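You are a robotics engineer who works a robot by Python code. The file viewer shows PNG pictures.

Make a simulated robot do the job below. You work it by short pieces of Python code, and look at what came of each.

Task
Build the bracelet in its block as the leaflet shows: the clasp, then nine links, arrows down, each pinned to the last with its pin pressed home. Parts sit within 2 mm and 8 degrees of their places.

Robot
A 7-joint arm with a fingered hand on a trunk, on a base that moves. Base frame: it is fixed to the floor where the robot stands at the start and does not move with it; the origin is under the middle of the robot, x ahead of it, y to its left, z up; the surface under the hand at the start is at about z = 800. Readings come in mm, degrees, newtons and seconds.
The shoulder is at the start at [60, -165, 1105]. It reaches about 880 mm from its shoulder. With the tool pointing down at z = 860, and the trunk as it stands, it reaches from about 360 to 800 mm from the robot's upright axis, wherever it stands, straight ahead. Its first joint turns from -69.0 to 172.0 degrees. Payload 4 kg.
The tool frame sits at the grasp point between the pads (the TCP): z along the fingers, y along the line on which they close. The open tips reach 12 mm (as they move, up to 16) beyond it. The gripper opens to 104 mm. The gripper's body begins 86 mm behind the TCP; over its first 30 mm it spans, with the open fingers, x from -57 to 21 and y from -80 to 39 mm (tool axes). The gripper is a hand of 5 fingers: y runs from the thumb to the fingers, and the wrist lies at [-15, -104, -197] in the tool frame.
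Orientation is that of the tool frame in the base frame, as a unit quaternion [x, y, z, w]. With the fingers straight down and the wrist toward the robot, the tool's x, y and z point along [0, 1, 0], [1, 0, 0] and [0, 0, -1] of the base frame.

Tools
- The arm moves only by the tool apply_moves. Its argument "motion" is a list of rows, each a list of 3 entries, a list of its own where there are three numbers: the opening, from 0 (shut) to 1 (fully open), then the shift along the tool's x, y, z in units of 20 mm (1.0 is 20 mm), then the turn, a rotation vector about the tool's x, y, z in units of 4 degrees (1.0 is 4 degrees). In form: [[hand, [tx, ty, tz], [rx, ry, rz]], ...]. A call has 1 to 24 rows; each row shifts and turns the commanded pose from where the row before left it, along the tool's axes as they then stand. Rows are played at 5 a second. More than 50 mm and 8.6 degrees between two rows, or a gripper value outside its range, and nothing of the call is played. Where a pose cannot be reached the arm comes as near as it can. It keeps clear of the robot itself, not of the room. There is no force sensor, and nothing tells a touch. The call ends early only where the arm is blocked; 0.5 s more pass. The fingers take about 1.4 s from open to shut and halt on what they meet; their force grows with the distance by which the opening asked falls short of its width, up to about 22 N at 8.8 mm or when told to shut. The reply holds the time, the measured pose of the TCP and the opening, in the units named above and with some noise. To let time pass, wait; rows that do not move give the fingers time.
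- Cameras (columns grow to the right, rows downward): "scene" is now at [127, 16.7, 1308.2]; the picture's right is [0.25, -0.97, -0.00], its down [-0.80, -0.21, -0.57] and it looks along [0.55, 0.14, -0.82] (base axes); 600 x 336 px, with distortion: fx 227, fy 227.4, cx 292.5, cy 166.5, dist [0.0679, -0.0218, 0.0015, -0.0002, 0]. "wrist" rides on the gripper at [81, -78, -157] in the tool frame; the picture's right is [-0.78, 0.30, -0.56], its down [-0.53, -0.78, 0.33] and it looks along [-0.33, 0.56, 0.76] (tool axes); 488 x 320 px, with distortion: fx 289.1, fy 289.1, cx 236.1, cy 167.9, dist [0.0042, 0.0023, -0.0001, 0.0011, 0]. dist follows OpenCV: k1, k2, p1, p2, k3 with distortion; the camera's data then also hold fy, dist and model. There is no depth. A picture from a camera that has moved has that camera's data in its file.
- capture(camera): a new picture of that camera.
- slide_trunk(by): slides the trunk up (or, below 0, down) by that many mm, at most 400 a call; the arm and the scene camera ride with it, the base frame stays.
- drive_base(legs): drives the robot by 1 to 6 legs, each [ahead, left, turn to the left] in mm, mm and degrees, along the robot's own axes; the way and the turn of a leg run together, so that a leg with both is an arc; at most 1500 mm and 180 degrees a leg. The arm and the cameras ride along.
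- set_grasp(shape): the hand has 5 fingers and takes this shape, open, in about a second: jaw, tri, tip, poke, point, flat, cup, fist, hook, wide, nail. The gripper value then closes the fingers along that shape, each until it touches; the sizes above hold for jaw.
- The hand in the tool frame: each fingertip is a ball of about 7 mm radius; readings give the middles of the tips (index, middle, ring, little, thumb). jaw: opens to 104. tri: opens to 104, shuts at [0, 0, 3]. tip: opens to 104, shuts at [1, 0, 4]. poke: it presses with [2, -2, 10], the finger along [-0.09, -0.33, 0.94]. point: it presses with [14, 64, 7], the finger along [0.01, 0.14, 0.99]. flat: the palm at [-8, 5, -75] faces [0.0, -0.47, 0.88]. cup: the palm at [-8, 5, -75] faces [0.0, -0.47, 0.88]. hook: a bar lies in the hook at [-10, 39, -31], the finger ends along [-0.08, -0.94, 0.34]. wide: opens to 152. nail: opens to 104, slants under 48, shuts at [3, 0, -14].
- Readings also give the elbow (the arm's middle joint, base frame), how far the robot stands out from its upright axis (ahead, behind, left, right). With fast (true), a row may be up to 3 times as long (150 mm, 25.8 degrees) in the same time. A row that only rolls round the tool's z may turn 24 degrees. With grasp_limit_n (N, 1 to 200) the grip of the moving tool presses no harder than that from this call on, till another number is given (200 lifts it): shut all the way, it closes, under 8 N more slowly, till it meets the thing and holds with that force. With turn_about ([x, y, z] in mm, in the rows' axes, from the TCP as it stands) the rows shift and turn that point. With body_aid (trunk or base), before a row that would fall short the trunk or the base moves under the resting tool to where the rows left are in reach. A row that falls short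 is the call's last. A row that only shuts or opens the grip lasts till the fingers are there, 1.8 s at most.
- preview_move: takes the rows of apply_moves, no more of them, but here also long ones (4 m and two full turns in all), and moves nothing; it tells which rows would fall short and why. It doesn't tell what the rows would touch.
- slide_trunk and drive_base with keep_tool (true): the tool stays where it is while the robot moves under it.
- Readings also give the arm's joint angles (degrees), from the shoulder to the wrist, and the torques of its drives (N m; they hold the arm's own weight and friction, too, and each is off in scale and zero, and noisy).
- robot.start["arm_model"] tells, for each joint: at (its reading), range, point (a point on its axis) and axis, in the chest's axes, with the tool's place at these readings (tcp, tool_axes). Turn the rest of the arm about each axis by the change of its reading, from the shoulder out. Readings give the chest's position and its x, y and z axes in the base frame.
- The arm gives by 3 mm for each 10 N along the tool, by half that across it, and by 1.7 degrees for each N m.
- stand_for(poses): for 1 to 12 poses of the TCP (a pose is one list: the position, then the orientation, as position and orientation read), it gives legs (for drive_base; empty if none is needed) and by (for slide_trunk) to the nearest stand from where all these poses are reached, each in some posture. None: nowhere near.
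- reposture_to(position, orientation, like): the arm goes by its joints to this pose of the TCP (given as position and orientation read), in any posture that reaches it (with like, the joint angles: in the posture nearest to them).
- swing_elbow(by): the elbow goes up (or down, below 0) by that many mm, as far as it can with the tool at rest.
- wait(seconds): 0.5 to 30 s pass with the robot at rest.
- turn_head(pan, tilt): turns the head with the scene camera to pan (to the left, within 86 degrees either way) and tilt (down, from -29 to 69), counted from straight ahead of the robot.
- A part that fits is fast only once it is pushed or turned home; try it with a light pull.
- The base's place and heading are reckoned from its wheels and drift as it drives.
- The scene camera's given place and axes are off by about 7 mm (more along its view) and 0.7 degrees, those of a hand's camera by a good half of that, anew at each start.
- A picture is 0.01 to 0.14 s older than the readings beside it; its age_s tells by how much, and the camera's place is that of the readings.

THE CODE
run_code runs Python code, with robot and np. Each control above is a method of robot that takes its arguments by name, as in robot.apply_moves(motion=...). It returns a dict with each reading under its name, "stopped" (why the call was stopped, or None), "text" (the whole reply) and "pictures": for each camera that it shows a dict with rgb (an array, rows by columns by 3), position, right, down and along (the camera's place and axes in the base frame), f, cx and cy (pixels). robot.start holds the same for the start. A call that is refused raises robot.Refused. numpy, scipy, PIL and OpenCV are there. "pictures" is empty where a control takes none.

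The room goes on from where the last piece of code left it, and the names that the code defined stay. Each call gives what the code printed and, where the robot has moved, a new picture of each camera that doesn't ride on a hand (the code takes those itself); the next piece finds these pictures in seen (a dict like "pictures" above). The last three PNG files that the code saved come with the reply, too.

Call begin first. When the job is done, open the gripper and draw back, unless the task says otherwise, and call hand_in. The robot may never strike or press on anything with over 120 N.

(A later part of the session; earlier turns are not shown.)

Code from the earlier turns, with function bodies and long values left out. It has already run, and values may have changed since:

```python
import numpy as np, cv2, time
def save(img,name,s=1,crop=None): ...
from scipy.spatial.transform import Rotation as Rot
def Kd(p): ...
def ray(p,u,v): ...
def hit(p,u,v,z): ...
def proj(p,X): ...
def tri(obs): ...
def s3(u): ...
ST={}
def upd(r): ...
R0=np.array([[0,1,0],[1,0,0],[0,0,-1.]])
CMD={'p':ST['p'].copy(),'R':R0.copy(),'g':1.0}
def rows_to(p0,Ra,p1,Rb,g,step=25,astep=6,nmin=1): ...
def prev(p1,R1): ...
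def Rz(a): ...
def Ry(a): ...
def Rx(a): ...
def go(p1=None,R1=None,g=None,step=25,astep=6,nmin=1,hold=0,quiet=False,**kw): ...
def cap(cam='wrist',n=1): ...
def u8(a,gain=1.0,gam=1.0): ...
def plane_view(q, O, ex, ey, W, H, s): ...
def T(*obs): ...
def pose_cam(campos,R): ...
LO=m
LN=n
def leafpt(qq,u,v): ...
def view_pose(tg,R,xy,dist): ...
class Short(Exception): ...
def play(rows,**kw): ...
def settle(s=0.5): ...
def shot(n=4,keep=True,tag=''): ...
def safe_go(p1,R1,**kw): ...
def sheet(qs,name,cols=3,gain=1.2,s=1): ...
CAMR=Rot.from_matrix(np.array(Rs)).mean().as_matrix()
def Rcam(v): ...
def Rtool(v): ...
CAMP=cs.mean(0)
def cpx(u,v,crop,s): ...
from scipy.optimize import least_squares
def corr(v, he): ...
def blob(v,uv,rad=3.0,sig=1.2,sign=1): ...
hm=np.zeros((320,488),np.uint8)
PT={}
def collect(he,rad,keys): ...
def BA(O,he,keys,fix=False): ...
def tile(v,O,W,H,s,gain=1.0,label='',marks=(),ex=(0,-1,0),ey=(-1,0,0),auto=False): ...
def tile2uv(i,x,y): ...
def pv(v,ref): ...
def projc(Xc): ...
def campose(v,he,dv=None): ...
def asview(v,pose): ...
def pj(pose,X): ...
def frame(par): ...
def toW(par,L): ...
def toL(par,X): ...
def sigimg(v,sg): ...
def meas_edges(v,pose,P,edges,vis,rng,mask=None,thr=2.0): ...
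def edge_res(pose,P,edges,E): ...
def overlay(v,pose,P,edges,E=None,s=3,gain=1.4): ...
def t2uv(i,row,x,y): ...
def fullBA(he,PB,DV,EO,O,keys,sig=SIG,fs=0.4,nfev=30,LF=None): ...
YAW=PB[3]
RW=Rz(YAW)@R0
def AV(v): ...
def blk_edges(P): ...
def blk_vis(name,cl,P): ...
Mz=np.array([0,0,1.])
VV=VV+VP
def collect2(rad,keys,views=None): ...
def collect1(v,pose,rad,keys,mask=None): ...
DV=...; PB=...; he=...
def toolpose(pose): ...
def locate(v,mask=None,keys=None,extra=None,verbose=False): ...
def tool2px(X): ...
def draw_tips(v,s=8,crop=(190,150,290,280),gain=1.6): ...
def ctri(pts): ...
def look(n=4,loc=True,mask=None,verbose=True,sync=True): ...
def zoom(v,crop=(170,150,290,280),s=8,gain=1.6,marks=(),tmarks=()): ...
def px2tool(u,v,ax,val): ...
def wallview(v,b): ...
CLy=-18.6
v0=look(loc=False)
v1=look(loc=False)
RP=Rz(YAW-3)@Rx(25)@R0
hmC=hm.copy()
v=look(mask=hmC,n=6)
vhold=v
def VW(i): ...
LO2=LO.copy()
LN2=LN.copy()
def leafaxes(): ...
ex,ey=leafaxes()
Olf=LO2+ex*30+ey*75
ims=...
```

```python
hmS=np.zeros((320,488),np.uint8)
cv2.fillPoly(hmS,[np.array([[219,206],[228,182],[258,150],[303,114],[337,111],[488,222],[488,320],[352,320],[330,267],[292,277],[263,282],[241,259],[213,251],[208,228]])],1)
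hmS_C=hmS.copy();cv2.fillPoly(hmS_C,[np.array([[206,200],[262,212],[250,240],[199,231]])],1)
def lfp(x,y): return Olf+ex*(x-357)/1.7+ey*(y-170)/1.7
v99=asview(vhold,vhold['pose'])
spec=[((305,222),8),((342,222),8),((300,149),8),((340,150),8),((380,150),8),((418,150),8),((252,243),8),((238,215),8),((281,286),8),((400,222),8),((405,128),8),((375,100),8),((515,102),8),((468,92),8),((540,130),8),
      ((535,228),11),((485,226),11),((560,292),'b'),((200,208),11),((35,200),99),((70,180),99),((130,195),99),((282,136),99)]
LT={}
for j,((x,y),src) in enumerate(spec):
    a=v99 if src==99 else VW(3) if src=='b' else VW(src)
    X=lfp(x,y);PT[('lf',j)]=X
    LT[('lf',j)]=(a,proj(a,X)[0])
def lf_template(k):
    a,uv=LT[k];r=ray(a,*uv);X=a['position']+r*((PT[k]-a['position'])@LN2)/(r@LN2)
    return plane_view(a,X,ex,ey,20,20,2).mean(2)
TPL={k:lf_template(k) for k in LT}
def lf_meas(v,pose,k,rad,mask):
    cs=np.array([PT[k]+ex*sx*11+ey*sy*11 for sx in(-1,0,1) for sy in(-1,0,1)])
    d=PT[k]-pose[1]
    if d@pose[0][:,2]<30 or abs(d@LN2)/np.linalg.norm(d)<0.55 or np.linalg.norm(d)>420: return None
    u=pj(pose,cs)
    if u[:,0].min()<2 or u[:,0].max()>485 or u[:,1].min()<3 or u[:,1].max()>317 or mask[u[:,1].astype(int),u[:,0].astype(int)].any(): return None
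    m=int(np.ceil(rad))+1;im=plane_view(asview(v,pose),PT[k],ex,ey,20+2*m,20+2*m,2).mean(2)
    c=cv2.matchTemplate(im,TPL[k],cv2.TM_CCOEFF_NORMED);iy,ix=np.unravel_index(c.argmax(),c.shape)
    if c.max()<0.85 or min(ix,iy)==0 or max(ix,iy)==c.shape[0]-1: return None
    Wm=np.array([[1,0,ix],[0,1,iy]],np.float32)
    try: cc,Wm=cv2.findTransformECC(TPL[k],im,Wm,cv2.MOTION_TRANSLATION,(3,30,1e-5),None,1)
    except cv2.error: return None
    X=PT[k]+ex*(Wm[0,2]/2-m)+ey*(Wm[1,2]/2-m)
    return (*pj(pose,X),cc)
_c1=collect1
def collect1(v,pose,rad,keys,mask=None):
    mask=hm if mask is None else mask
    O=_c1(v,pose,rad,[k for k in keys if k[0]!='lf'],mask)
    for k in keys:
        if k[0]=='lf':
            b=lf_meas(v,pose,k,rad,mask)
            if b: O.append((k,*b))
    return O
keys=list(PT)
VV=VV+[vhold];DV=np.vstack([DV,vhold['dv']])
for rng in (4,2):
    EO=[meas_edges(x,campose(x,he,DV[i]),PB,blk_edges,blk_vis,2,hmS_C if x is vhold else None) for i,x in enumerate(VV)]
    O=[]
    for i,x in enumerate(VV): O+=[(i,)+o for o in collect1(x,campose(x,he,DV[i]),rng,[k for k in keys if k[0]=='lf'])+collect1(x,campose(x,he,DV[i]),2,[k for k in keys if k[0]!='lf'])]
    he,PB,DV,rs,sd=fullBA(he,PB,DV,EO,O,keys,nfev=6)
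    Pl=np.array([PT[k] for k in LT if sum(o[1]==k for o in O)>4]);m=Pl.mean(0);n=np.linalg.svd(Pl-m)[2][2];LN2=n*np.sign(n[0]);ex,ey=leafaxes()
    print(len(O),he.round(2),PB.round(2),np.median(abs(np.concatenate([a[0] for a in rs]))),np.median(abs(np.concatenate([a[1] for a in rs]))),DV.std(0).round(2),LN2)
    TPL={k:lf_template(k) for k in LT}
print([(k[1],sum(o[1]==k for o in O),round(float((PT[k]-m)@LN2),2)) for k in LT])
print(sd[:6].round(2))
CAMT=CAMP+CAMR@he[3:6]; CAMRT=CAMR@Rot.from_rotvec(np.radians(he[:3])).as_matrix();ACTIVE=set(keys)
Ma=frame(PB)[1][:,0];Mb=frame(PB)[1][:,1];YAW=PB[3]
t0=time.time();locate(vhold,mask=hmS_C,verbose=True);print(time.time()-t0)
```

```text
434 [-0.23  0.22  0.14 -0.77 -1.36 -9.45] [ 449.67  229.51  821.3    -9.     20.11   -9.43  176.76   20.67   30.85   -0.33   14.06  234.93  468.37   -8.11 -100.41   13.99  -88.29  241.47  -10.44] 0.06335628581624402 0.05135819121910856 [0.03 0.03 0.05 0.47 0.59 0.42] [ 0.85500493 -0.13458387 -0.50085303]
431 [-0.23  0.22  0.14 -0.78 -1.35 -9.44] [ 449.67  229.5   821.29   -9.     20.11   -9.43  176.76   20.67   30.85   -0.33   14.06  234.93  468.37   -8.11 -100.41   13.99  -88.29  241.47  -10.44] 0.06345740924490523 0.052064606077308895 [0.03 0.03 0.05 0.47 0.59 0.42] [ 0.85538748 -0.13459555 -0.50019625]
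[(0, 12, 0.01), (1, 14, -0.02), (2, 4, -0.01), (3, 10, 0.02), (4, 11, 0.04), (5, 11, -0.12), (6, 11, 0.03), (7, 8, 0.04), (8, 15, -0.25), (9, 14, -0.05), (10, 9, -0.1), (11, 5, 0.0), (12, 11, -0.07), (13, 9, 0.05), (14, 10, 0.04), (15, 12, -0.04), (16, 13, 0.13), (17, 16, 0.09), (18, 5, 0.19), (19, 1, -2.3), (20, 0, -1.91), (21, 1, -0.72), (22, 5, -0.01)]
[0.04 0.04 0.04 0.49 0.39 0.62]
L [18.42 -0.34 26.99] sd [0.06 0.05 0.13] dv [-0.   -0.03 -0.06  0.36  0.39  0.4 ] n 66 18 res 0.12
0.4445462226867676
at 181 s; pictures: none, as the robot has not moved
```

```python
for j in (19,20,21): ACTIVE.discard(('lf',j))
cr=(195,190)
p0=[(252,250),(205,392),(842,615),(885,478),(443,385),(955,520),(212,515),(175,578)]
p1=[(258,240),(212,378),(845,578),(893,446),(455,366),(968,486),(212,512),(168,585)]
a=asview(v0,v0['pose']);Fc=frame([0,0,0,CLy])[1]
Xs=[hit(a,*cpx(*u,cr,16),z) for u,z in zip(p0[:6],(820.8,820.7,820.7,820.8,822.5,820.8))]
cen=np.mean(Xs[:4],0);cen[2]=821;nb=Fc[:,1]
for u in p0[6:]:
    r=ray(a,*cpx(*u,cr,16));Xs.append(a['position']+r*(((cen-nb*3.9)-a['position'])@nb)/(r@nb))
Mc=(np.array(Xs)-cen)@Fc;print(Mc.round(2))
T0=v0['Rt'].T@(cen-v0['pt']);R0c=v0['Rt'].T@Fc;print(T0)
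U=np.array([cpx(*u,cr,16) for u in p1])
def fit_inhand(M,U,T0,R0c,sp=(1,1,0.5),sr=(6,6,6)):
    def res(x):
        R=R0c@Rot.from_rotvec(np.radians(x[:3])).as_matrix();T=T0+R0c@x[3:]
        return np.concatenate([((tool2px(T+M@R.T)-U)/0.3).ravel(),x[:3]/sr,x[3:]/sp])
    s=least_squares(res,np.zeros(6));x=s.x
    print('fit',x.round(2),'sd',np.sqrt(np.diag(np.linalg.inv(s.jac.T@s.jac))).round(2),'res px',(s.fun[:-6]*0.3).std().round(2))
    return T0+R0c@x[3:],R0c@Rot.from_rotvec(np.radians(x[:3])).as_matrix()
Tc,Rc_=fit_inhand(Mc,U,T0,R0c)
FB=frame(PB)[1]
Rw=vhold['Rt']@Rc_;print('centre top',toL(PB,vhold['pt']+vhold['Rt']@Tc),'rot (about a,b,z)',np.degrees(Rot.from_matrix(FB.T@Rw).as_rotvec()))
```

```text
[[-14.7    3.36  -0.2 ]
 [-14.34  -3.57  -0.3 ]
 [ 14.48  -3.22  -0.3 ]
 [ 14.56   3.43  -0.2 ]
 [ -4.87  -0.32   1.5 ]
 [ 17.99   2.68  -0.2 ]
 [-12.68  -3.9  -12.16]
 [-13.6   -3.9  -20.89]]
[4.82070973 0.21377013 0.21256332]
fit [-3.03  0.74  2.21  0.39  1.31 -0.02] sd [0.75 0.68 0.5  0.09 0.22 0.44] res px 0.23
centre top [14.44427998  1.41232945 28.83628617] rot (about a,b,z) [-2.92435758  0.98347235 -0.8225206 ]
at 181 s; pictures: none, as the robot has not moved
```

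```python
def place_pose(T,Ro,L,Rl=np.eye(3)):
    Rt=FB@Rl@Ro.T; return toW(PB,L)-Rt@T,Rt
def obj_L(v,T,Ro): return toL(PB,v['pt']+v['Rt']@T),np.degrees(Rot.from_matrix(FB.T@v['Rt']@Ro).as_rotvec())
def servo(T,Ro,L,mask,tol=(0.35,0.35,0.6),n=5,step=5,gain=1.0,verbose=True,Rl=np.eye(3),n_img=3):
    P,R=place_pose(T,Ro,L,Rl)
    for i in range(n):
        if i==0: go(P,R,step=step,astep=3,quiet=True)
        else:
            rot=np.degrees(np.linalg.norm(Rot.from_matrix(R@v['Rt'].T).as_rotvec()))>0.8
            if rot: go(P,R,step=step,quiet=True)
            else: go(CMD['p']-gain*FB@e,step=step,quiet=True)
        v=look(n=n_img,mask=mask,verbose=False);l,rv=obj_L(v,T,Ro);e=l-np.array(L)
        if verbose: print(' servo',i,'err',e.round(2),'rot',rv.round(1),'sd',v['sd'].round(2))
        if (abs(e)<tol).all(): break
    return v
CMD['p']=vhold['pt'].copy();CMD['R']=vhold['Rt'].copy()
v=servo(Tc,Rc_,[15.4,0,23.8],hmS_C)
def pocket_marks(): return [toW(PB,x) for x in [(0,4.7,0),(0,-4.7,0),(30.85,4.7,0),(30.85,-4.7,0)]]
save(zoom(v,crop=(190,185,275,255),s=14,gain=1.7,marks=pocket_marks(),tmarks=Tc+Mc@Rc_.T),'w.png')
```

```text
servo 0 err [-0.38  1.54 -0.99] rot [-0.2 -0.4  0.1] sd [0.05 0.06 0.13]
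 servo 1 err [ 0.02  0.47 -0.38] rot [-0.2 -0.4  0.1] sd [0.06 0.06 0.14]
 servo 2 err [1.17 0.34 0.77] rot [-0.2 -0.4  0.1] sd [0.06 0.06 0.13]
 servo 3 err [-0.97 -0.8  -1.13] rot [-0.2 -0.4  0.1] sd [0.06 0.06 0.14]
 servo 4 err [ 0.14 -0.67 -0.44] rot [-0.2 -0.4  0.1] sd [0.06 0.06 0.14]
at 187 s; pictures: scene, w.png
```

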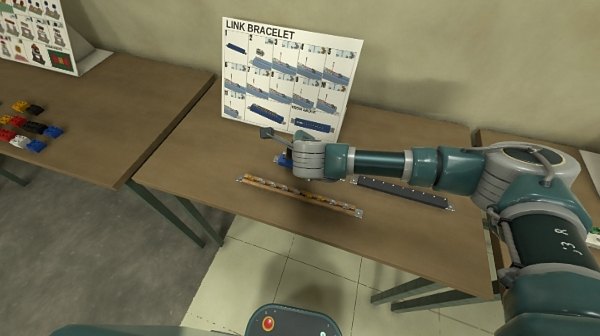

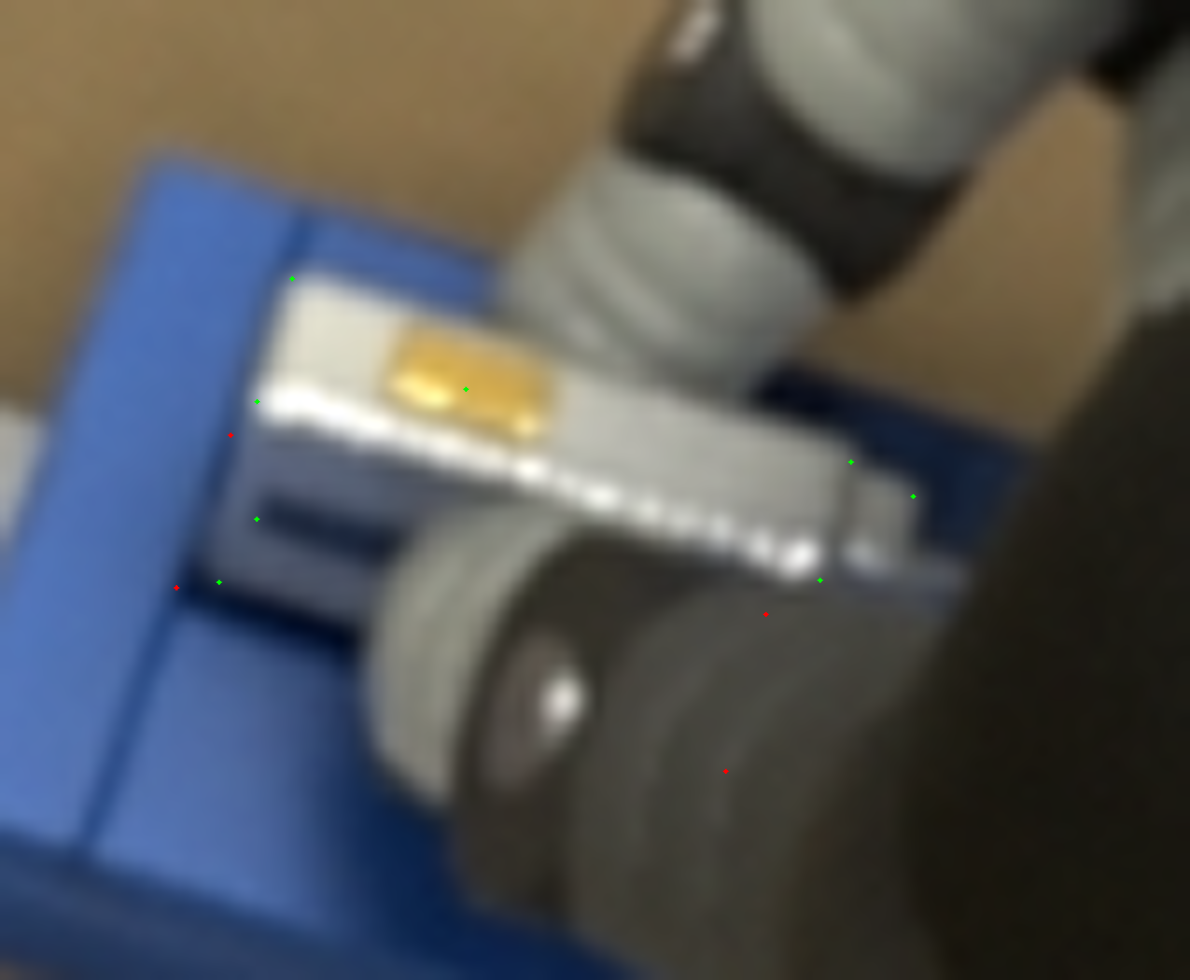

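```python
ims=[]
go(CMD['p']+FB@np.array([-0.1,0.3,-4.3]),step=1.5,quiet=True);v=look(mask=hmS_C,verbose=False);print(obj_L(v,Tc,Rc_),v['w'],ST['r']['joint torques'])
ims.append(zoom(v,crop=(190,185,275,255),s=8,gain=1.7,marks=pocket_marks(),tmarks=Tc+Mc@Rc_.T))
save(ims[0],'w.png',1.6)
```

```text
(array([16.41394071,  0.35162162, 20.37113052]), array([-0.26165085, -0.36818731,  0.12113209])) 7.0 [18.89, -0.23, 8.13, 1.65, -0.75, -0.1, 0.26]
at 188 s; pictures: scene, w.png
```

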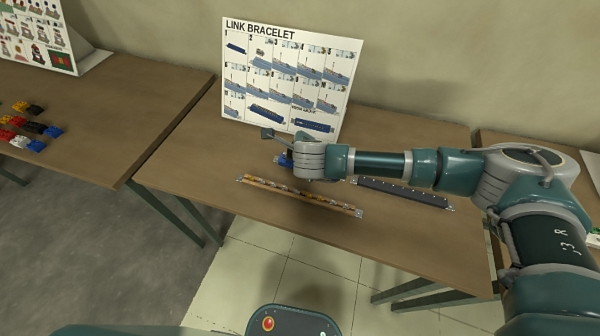

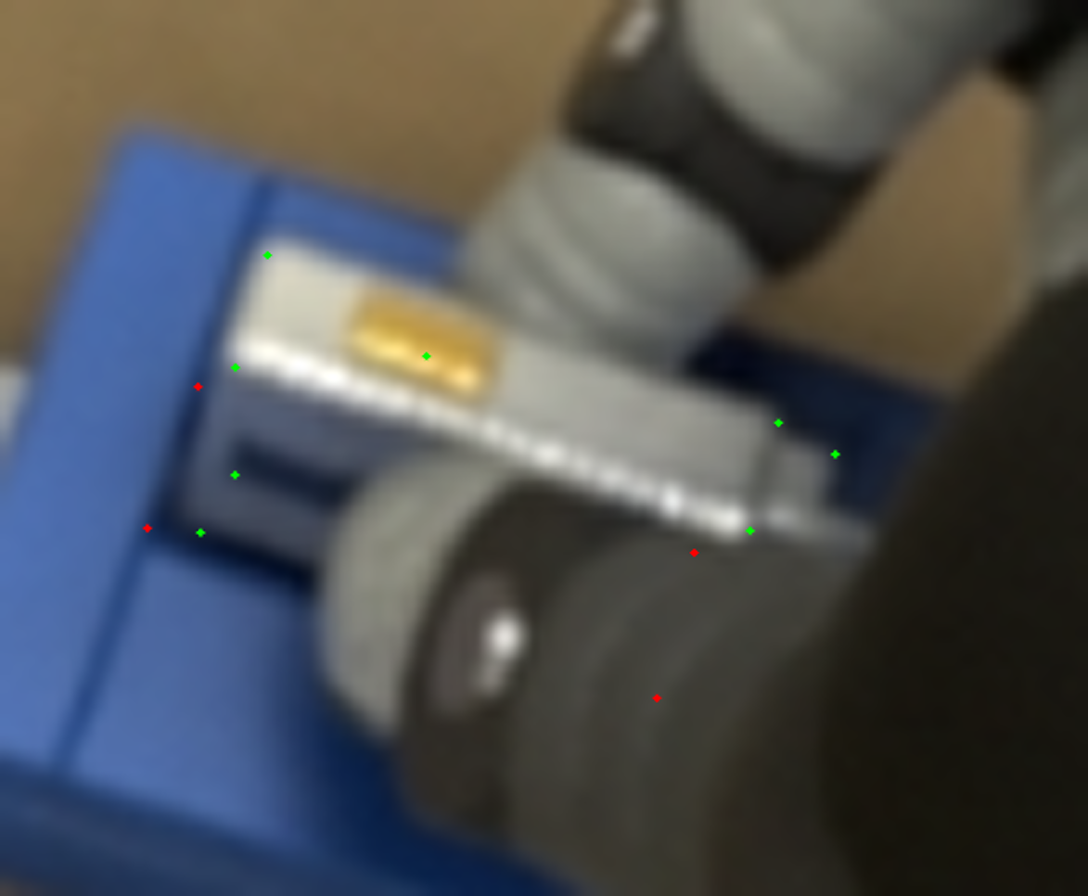

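```python
ims=[]
for d in ([-0.8,-0.4,0],[0,0,-2.5]):
    go(CMD['p']+FB@np.array(d),step=1.5,quiet=True);v=look(mask=hmS_C,verbose=False);print(obj_L(v,Tc,Rc_),v['w'],ST['r']['joint torques'])
    ims.append(zoom(v,crop=(190,185,275,255),s=9,gain=1.7,marks=pocket_marks(),tmarks=Tc+Mc@Rc_.T))
sheet(ims,'w.png',cols=2)
```

```text
(array([15.44761325, -0.25025252, 19.77211527]), array([-0.18338886, -0.353853  ,  0.1555865 ])) 7.0 [19.17, 0.29, 8.25, 1.65, -0.78, 0.0, 0.25]
(array([14.33380113,  0.24196761, 18.23464685]), array([-0.13410199, -0.40142962,  0.11457665])) 6.9 [19.06, -0.43, 8.39, 1.47, -0.78, -0.12, 0.24]
at 191 s; pictures: scene, w.png
```

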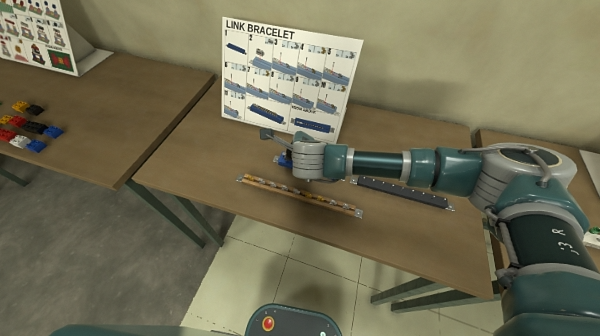

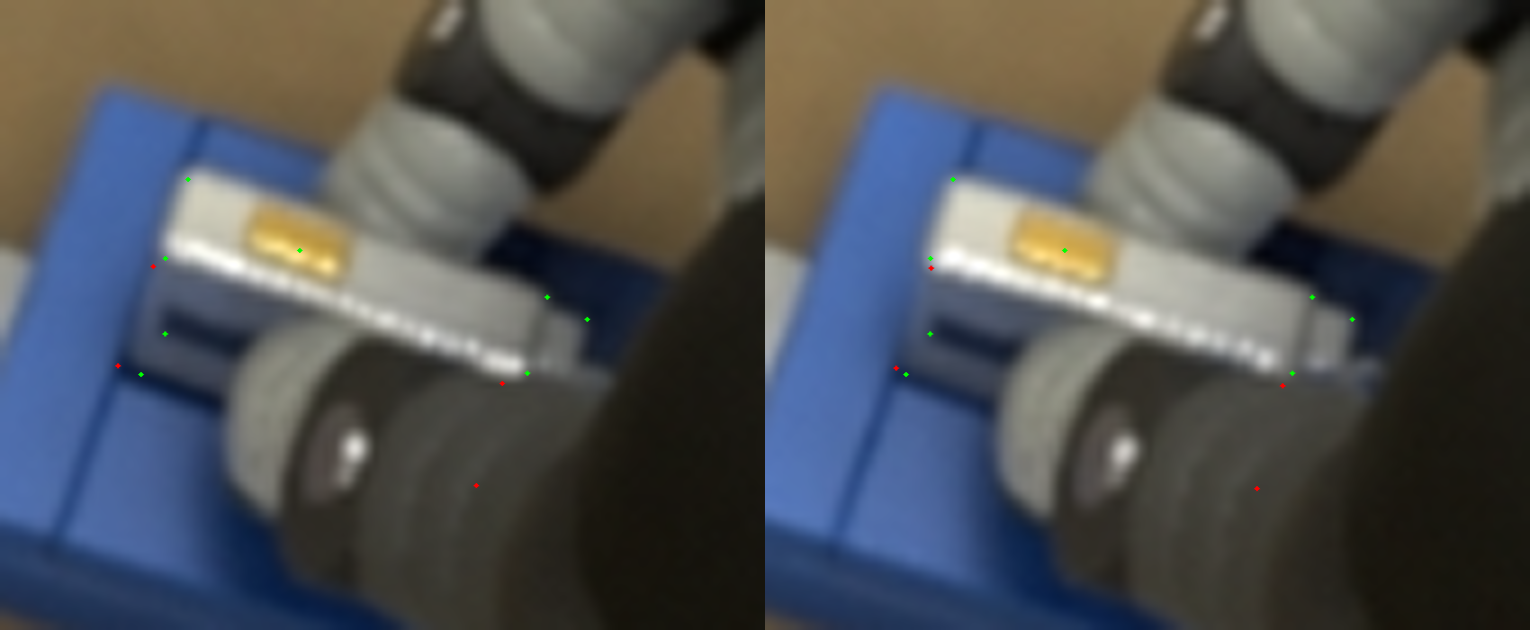

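```python
ims=[]
for d in ([0.6,-0.1,-2.0],[0,0,-1.5]):
    go(CMD['p']+FB@np.array(d),step=1.5,quiet=True);v=look(mask=hmS_C,verbose=False);print(obj_L(v,Tc,Rc_),v['w'],v['tips'][[0,4]].ravel(),ST['r']['joint torques'])
    ims.append(zoom(v,crop=(190,185,275,255),s=9,gain=1.7,marks=pocket_marks(),tmarks=Tc+Mc@Rc_.T))
sheet(ims,'w.png',cols=2)
```

```text
(array([14.61876076, -0.16186249, 15.62947919]), array([-0.18690876, -0.38663918,  0.13129179])) 6.8 [ 1.1  9.1  3.8  1.3 -9.1  3.1] [18.92, -0.33, 8.11, 1.93, -0.7, -0.12, 0.21]
(array([14.69964374, -0.22116146, 15.34136863]), array([-0.18397814, -0.38485365,  0.129725  ])) 6.8 [ 1.1  9.1  3.8  1.1 -8.6  2. ] [18.29, -0.05, 7.87, 1.94, -0.64, -0.09, 0.18]
at 193 s; pictures: scene, w.png
```

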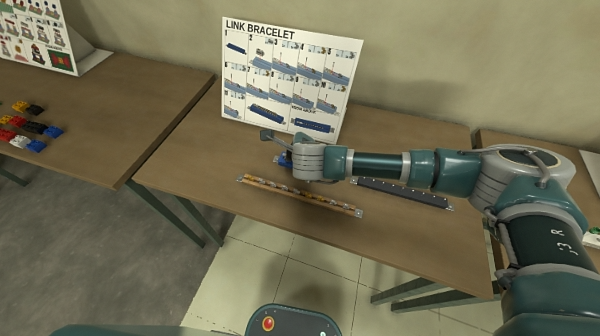

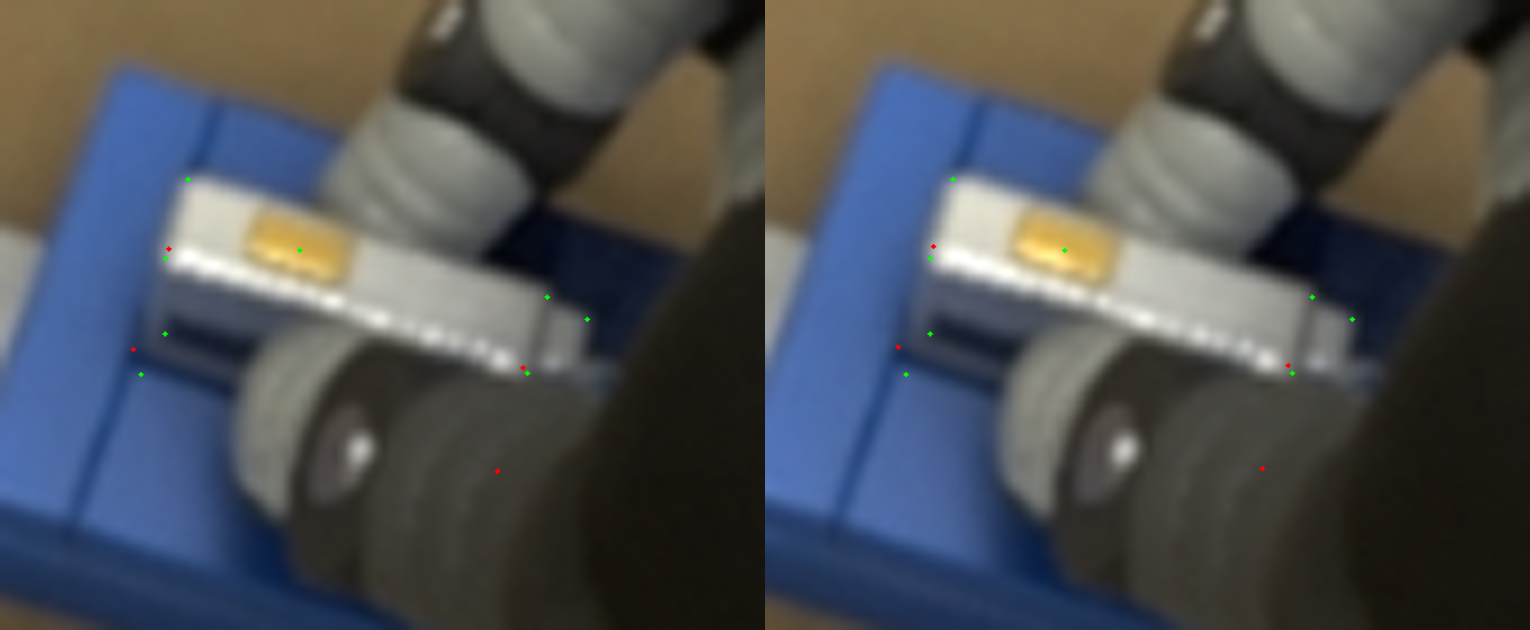

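```python
go(g=0.2,hold=2,quiet=True);v=look(mask=hm|hmS_C,verbose=True)
im1=zoom(v,crop=(190,185,275,255),s=9,gain=1.7,marks=pocket_marks())
go(CMD['p']+[0,0,25],step=6,quiet=True)
go(toW(PB,[70,0,35]),RW,quiet=True);v=look()
im2=tile(asview(v,v['pose']),toW(PB,[25,0,14]),70,40,20,ex=Ma,ey=-Mb,gain=1.3)
save(im1,'w.png');save(im2,'w2.png');save(u8(v['rgb'],1.3),'w3.png',3)
```

```text
L [18.85 -2.14 13.16] sd [0.06 0.08 0.14] dv [ 0.01 -0.   -0.11 -0.14 -0.98 -0.2 ] n 41 15 res 0.08
L [70.18 -0.57 34.98] sd [0.05 0.04 0.11] dv [ 0.01 -0.04  0.04 -0.14 -0.2  -0.73] n 132 12 res 0.07
at 199 s; pictures: scene, w.png, w2.png, w3.png
```

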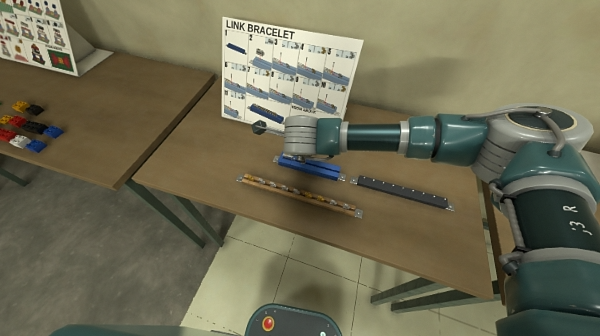

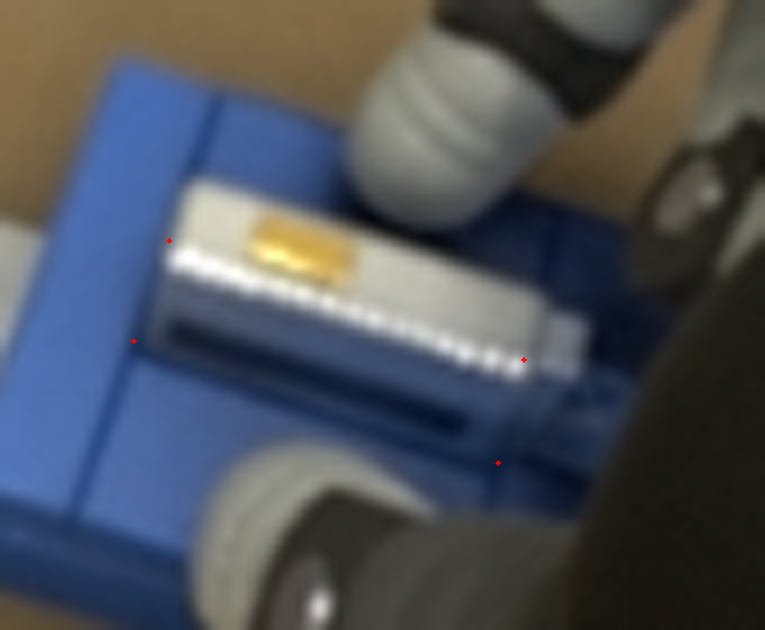

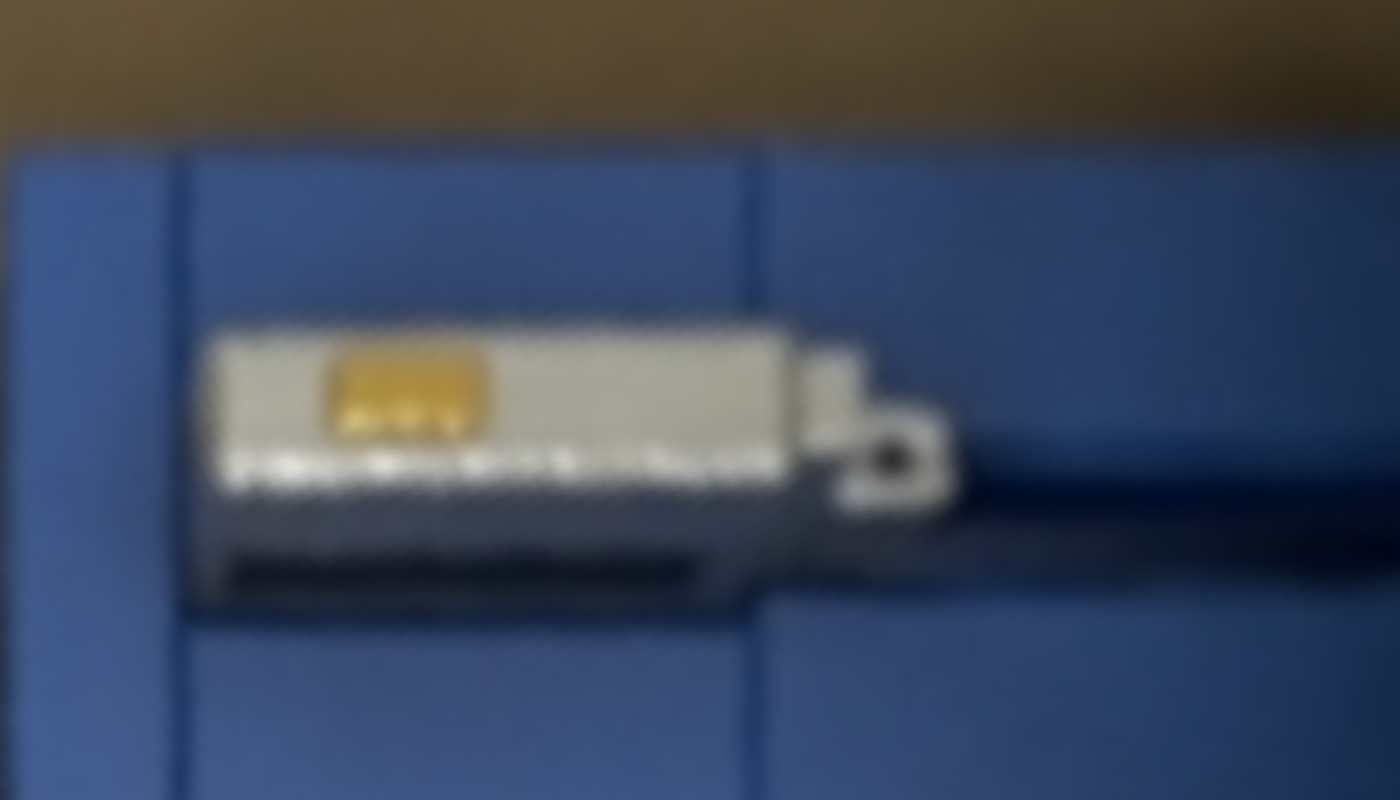

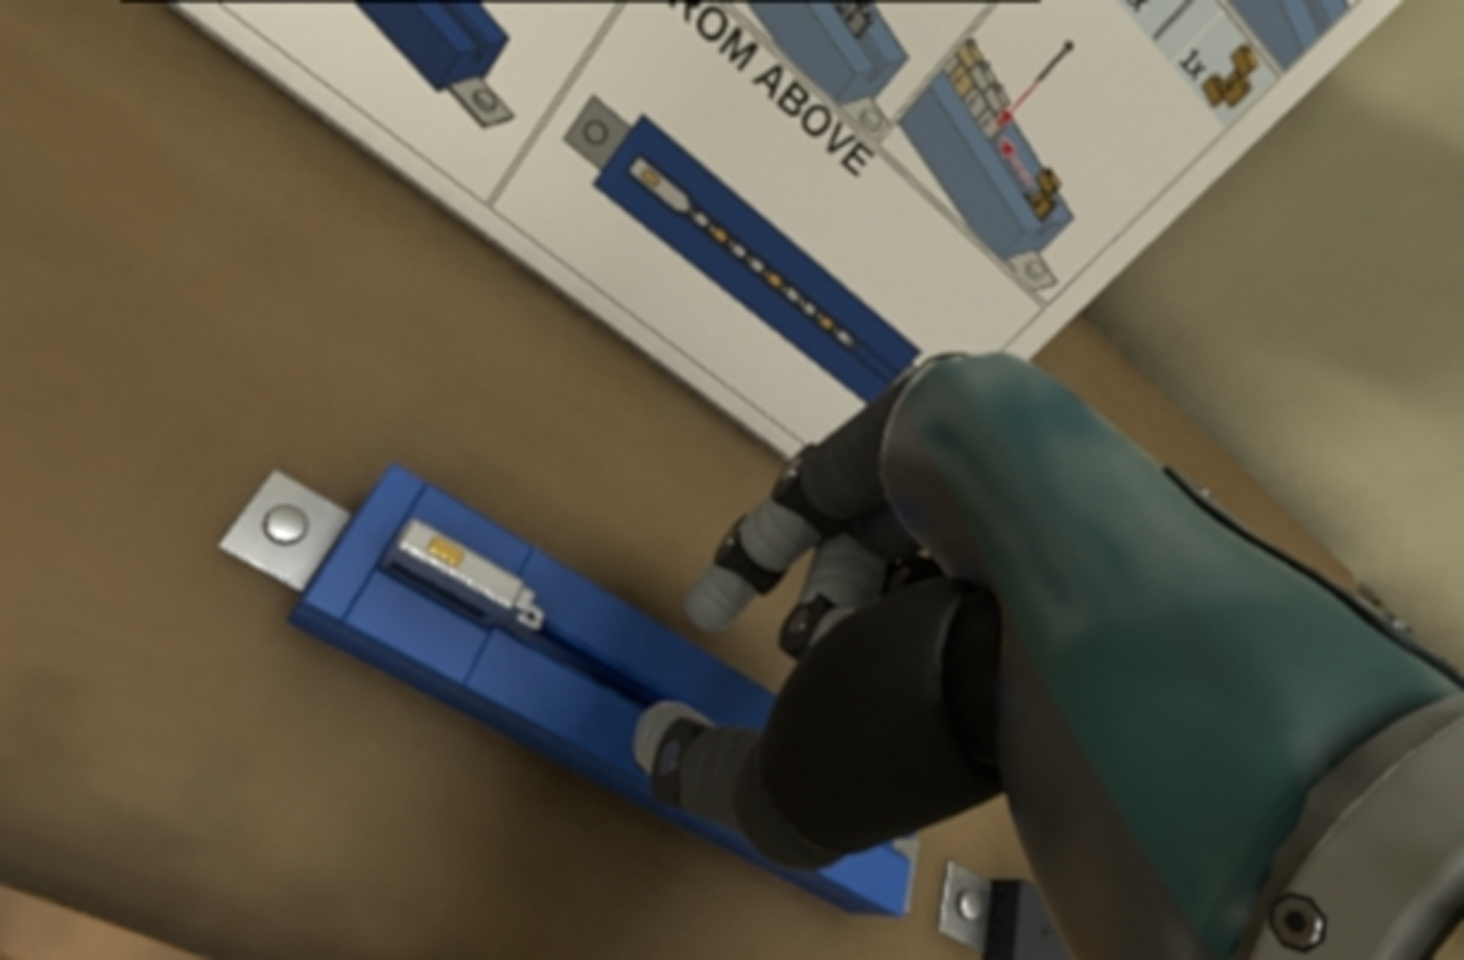

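```python
def rel(d,**kw):
    kw.setdefault('quiet',True); return go(CMD['p']+FB@np.array(d,float),**kw)
LOG=[]
def trial(seq,name,**kw):
    print(name)
    for d in seq:
        rel(d,**kw);v=look(n=2,sync=False,verbose=False);e=v['L']-toL(PB,CMD['p']);LOG.append((name,d,e,v))
        r=ST['r'];print(' ',d,e.round(2),r['joint angles'],r['chest position'],r['trunk travel left (down, up)'][0])
trial([(0,0,4),(0,0,-4)]*5,'updown',step=2)
trial([(0,0,1)]*4+[(0,0,-1)]*4,'small',step=2)
```

```text
updown
  (0, 0, 4) [ 1.55  0.04 -0.54] [80.8, 21.1, -102.1, 105.1, -139.8, 83.4, -78.2] [-85.7, 119.4, 1187.8] -684.0
  (0, 0, -4) [ 1.18  0.36 -0.25] [80.5, 21.0, -102.4, 104.7, -140.2, 83.1, -78.1] [-85.7, 119.4, 1187.8] -684.0
  (0, 0, 4) [ 1.24  1.06 -1.01] [80.8, 21.0, -102.1, 104.9, -139.8, 83.2, -78.2] [-85.7, 119.4, 1187.8] -684.0
  (0, 0, -4) [ 0.48  1.21 -0.8 ] [80.5, 20.8, -102.4, 104.5, -140.2, 82.9, -78.1] [-85.7, 119.4, 1187.8] -684.0
  (0, 0, 4) [ 0.81  0.92 -0.11] [80.9, 21.0, -102.1, 104.9, -139.7, 83.3, -78.2] [-85.7, 119.4, 1187.8] -684.0
  (0, 0, -4) [0.86 0.4  0.62] [80.6, 20.9, -102.3, 104.7, -140.1, 83.1, -78.1] [-85.7, 119.4, 1187.8] -684.0
  (0, 0, 4) [-0.41  1.06 -0.18] [80.9, 20.8, -102.1, 104.7, -139.7, 83.3, -78.2] [-85.7, 119.4, 1187.8] -684.0
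  (0, 0, -4) [-0.25  0.67  0.39] [80.6, 20.7, -102.3, 104.5, -140.1, 83.1, -78.1] [-85.7, 119.4, 1187.8] -684.0
  (0, 0, 4) [0.3  0.42 0.9 ] [81.0, 20.9, -102.1, 105.0, -139.6, 83.4, -78.2] [-85.7, 119.4, 1187.8] -684.0
  (0, 0, -4) [ 0.46 -0.16  0.09] [80.6, 20.8, -102.4, 104.7, -140.1, 83.1, -78.0] [-85.7, 119.4, 1187.8] -684.0
small
  (0, 0, 1) [ 0.58 -0.31 -0.27] [80.6, 20.9, -102.4, 104.8, -140.1, 83.2, -77.9] [-85.7, 119.4, 1187.8] -684.0
  (0, 0, 1) [ 0.61  0.38 -0.25] [80.7, 20.9, -102.3, 104.8, -139.9, 83.2, -78.1] [-85.7, 119.4, 1187.8] -684.0
  (0, 0, 1) [ 0.74  0.21 -0.51] [80.8, 20.9, -102.2, 104.9, -139.9, 83.3, -78.1] [-85.7, 119.4, 1187.8] -684.0
  (0, 0, 1) [ 0.74  0.9  -0.32] [80.9, 21.0, -102.2, 104.9, -139.7, 83.3, -78.2] [-85.7, 119.4, 1187.8] -684.0
  (0, 0, -1) [ 0.9   0.72 -0.87] [80.8, 20.9, -102.3, 104.8, -139.9, 83.2, -78.1] [-85.7, 119.4, 1187.8] -684.0
  (0, 0, -1) [ 0.97  0.48 -1.21] [80.6, 20.9, -102.4, 104.8, -140.1, 83.1, -78.1] [-85.7, 119.4, 1187.8] -684.0
  (0, 0, -1) [-0.36  0.9   0.53] [80.7, 20.7, -102.3, 104.6, -139.9, 83.1, -78.1] [-85.7, 119.4, 1187.8] -684.0
  (0, 0, -1) [-0.25  0.7  -0.07] [80.6, 20.7, -102.4, 104.5, -140.1, 83.0, -78.0] [-85.7, 119.4, 1187.8] -684.0
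at 219 s; pictures: scene
```

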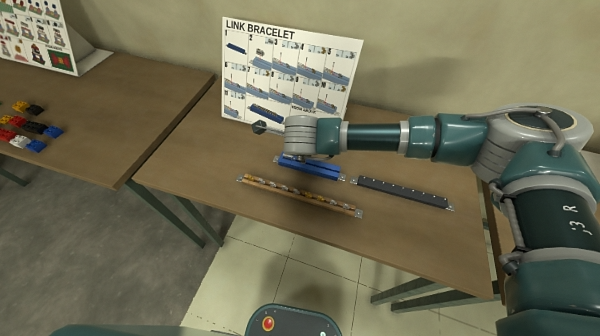

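```python
def trial(seq,name,**kw):
    print(name);e0=LOG[-1][2]
    for d in seq:
        rel(d,**kw);v=look(n=2,sync=False,verbose=False);e=v['L']-toL(PB,CMD['p']);LOG.append((name,d,e,v))
        print(' ',d,e.round(2),'change',(e-e0).round(2));e0=e
trial([(0.05,0,0)]*4,'0.05 single',step=2)
trial([(1,0,0),(0,1,0),(0,0,1),(-1,0,0),(0,-1,0),(0,0,-1)],'20x0.05',step=0.05)
trial([(1,0,0),(0,1,0),(0,0,1),(-1,0,0),(0,-1,0),(0,0,-1)],'5x0.2',step=0.2)
```

```text
0.05 single
  (0.05, 0, 0) [-0.35  0.7   0.02] change [-0.1   0.    0.09]
  (0.05, 0, 0) [-0.35  0.71  0.  ] change [-0.    0.02 -0.02]
  (0.05, 0, 0) [-0.39  0.73 -0.01] change [-0.04  0.01 -0.01]
  (0.05, 0, 0) [-0.46  0.72 -0.  ] change [-0.07 -0.    0.01]
20x0.05
  (1, 0, 0) [-1.47  0.71  0.01] change [-1.01 -0.01  0.02]
  (0, 1, 0) [-1.47 -0.29 -0.  ] change [ 0.   -1.01 -0.02]
  (0, 0, 1) [-1.46 -0.3  -1.  ] change [ 0.01 -0.01 -1.  ]
  (-1, 0, 0) [-0.46 -0.3  -0.98] change [ 1.   -0.    0.02]
  (0, -1, 0) [-0.46  0.72 -1.01] change [ 0.    1.02 -0.03]
  (0, 0, -1) [-0.46  0.72 -0.01] change [-0.01 -0.    1.01]
5x0.2
  (1, 0, 0) [ 0.8   0.95 -0.22] change [ 1.26  0.24 -0.21]
  (0, 1, 0) [ 0.85 -0.24  0.3 ] change [ 0.05 -1.19  0.52]
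  (0, 0, 1) [ 0.74  0.35 -0.61] change [-0.11  0.59 -0.91]
  (-1, 0, 0) [-0.48  0.26 -0.5 ] change [-1.22 -0.09  0.11]
  (0, -1, 0) [0.89 1.11 0.37] change [1.38 0.85 0.87]
  (0, 0, -1) [ 0.37  1.51 -0.87] change [-0.52  0.39 -1.24]
at 260 s; pictures: scene
```

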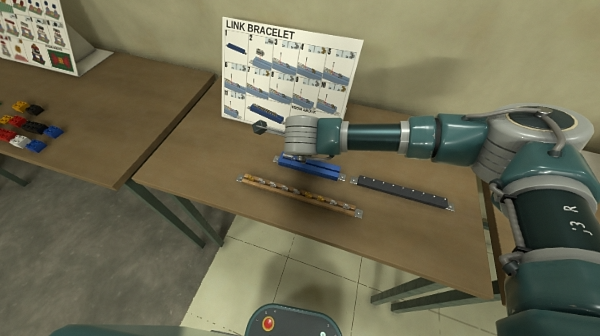

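```python
trial([(1,0,0),(0,1,0),(0,0,1),(-1,0,0),(0,-1,0),(0,0,-1)],'10x0.1',step=0.1001)
trial([(0.15,0,0)]*4+[(-0.15,0,0)]*4,'0.15 single',step=2)
trial([(0.5,0,0),(-0.5,0,0)]*4,'0.5 single',step=2)
```

```text
10x0.1
  (1, 0, 0) [0.56 1.99 0.13] change [0.19 0.49 1.  ]
  (0, 1, 0) [ 0.46  1.41 -0.05] change [-0.1  -0.59 -0.18]
  (0, 0, 1) [0.45 2.09 0.28] change [-0.01  0.69  0.34]
  (-1, 0, 0) [1.29 1.68 0.58] change [ 0.83 -0.42  0.29]
  (0, -1, 0) [ 0.5   1.09 -1.28] change [-0.78 -0.58 -1.85]
  (0, 0, -1) [0.6  0.98 0.23] change [ 0.1  -0.11  1.5 ]
0.15 single
  (0.15, 0, 0) [ 0.88 -0.15 -0.26] change [ 0.28 -1.13 -0.48]
  (0.15, 0, 0) [0.73 0.46 1.03] change [-0.15  0.61  1.29]
  (0.15, 0, 0) [0.34 0.36 1.05] change [-0.4  -0.1   0.02]
  (0.15, 0, 0) [0.21 0.36 1.01] change [-0.13 -0.   -0.04]
  (-0.15, 0, 0) [0.39 0.39 1.  ] change [ 0.18  0.03 -0.01]
  (-0.15, 0, 0) [ 0.05  0.75 -0.04] change [-0.34  0.36 -1.04]
  (-0.15, 0, 0) [-0.71  0.22  0.84] change [-0.76 -0.53  0.88]
  (-0.15, 0, 0) [-0.54  0.21  0.8 ] change [ 0.18 -0.01 -0.04]
0.5 single
  (0.5, 0, 0) [0.03 0.35 0.07] change [ 0.57  0.14 -0.73]
  (-0.5, 0, 0) [0.46 0.33 0.12] change [ 0.42 -0.01  0.06]
  (0.5, 0, 0) [1.08 0.54 0.91] change [0.63 0.21 0.79]
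  (-0.5, 0, 0) [ 0.62 -0.04  0.45] change [-0.47 -0.58 -0.46]
  (0.5, 0, 0) [ 0.04  0.62 -0.49] change [-0.58  0.66 -0.94]
  (-0.5, 0, 0) [ 0.6   0.73 -0.43] change [0.57 0.1  0.06]
  (0.5, 0, 0) [-0.11  1.44 -0.93] change [-0.71  0.71 -0.5 ]
  (-0.5, 0, 0) [ 0.39  1.46 -0.9 ] change [0.51 0.02 0.03]
at 291 s; pictures: scene
```

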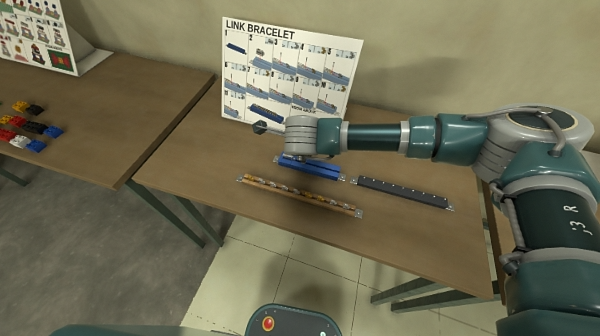

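```python
def survey(Ls,R=None,mask=None):
    out=[]
    for L in Ls:
        go(toW(PB,L),RW if R is None else R,quiet=True);out.append(look(n=3,verbose=False,mask=mask))
    return out
def find_hole(vs,L0,rads=(3,2,1.5),sign=1,sig=1.2,verbose=True):
    X=toW(PB,L0)
    for rad in rads:
        obs=[]
        for v in vs:
            b=blob(v,pj(v['pose'],X),rad,sig=sig,sign=sign)
            if b: obs.append((asview(v,v['pose']),b[0],b[1]))
        if len(obs)<2: print('few obs');return None
        X,e=tri(obs)
    if verbose: print('hole',toL(PB,X).round(2),e)
    return toL(PB,X)
SV=survey([(115,55,38),(115,0,38),(115,-45,38),(65,-45,38),(65,40,38)])
h=find_hole(SV,[36.6,0,8.2])
sheet([tile(asview(v,v['pose']),toW(PB,[30,0,h[2]]),30,20,16,ex=Ma,ey=-Mb,auto=True,marks=[toW(PB,h)]) for v in SV],'w.png')
```

```text
hole [36.18 -0.12  7.75] [0.18, 0.11, 0.19, 0.06, 0.07]
at 299 s; pictures: scene, w.png
```

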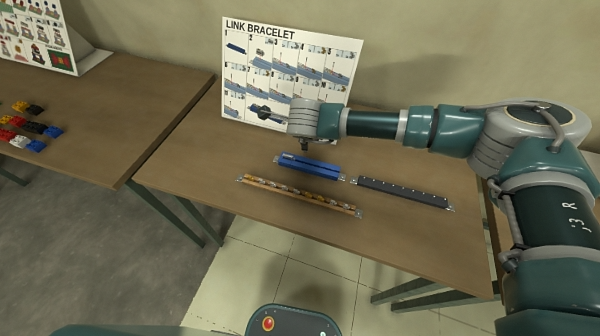

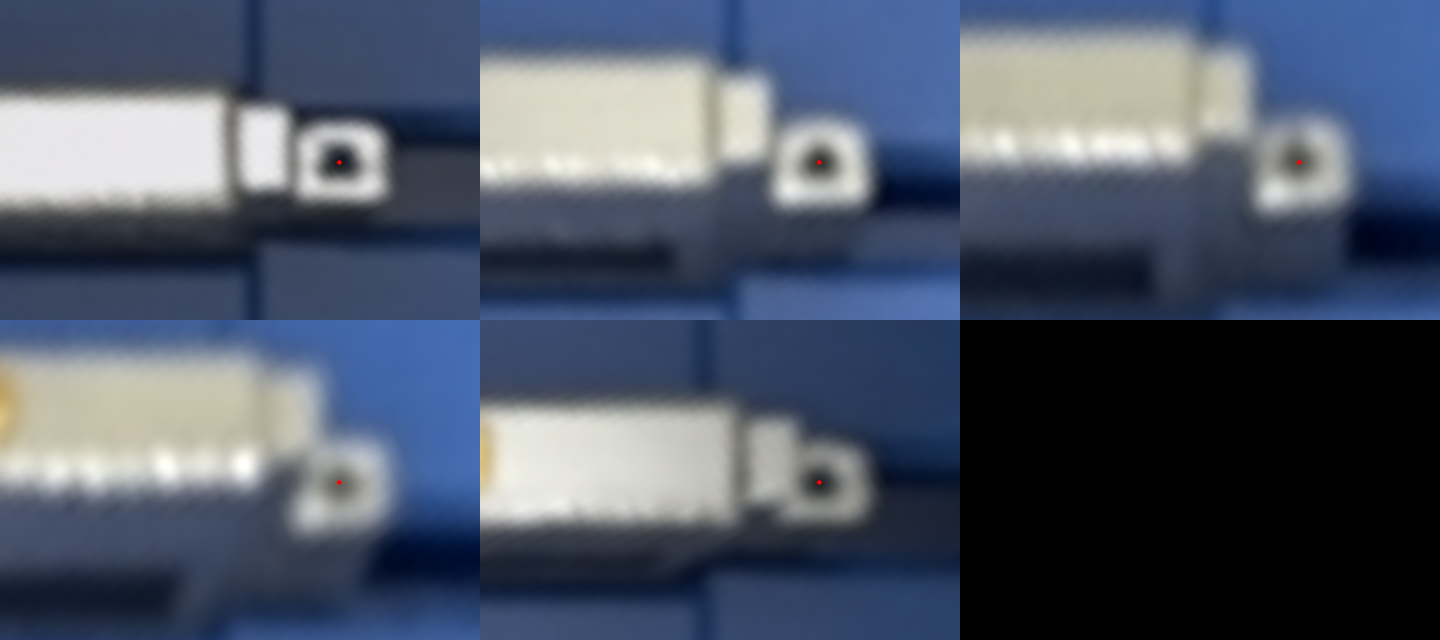

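```python
HOLE=[h]
LA=[toL(PB,PT[('top',k)]) for k in range(9)];TG=[toL(PB,PT[('tng',k)]) for k in range(9)]
ims=[];acc=[]
for k in range(9):
    A=np.array([0.68+35.0*(k-2),-100.3,5.1]);best=None
    for i in range(25):
        x=VW(i);O_=toW(PB,A+[6,-2.7,-8]);d=O_-x['position'];u=proj(x,O_)[0]
        if d@x['along']<30 or not(15<u[0]<470 and 15<u[1]<305) or hm[int(u[1])-10:int(u[1])+10,int(u[0])-12:int(u[0])+12].any(): continue
        sc=(d@Mb)/np.linalg.norm(d)/(d@x['along'])
        if best is None or sc>best[0]: best=(sc,i)
        if sc>0.0028: acc.append(plane_view(x,O_,Ma,-Mz,26,26,20))
    ims.append(tile(VW(best[1]),O_,26,26,14,ex=Ma,ey=-Mz,auto=True,label='%d v%d'%(k,best[1])))
sheet(ims,'w.png',cols=5);print(len(acc))
m=np.mean(acc,0);save(u8(m,235/np.percentile(m,99.5)),'w2.png',2)
```

```text
4
at 299 s; pictures: w.png, w2.png
```

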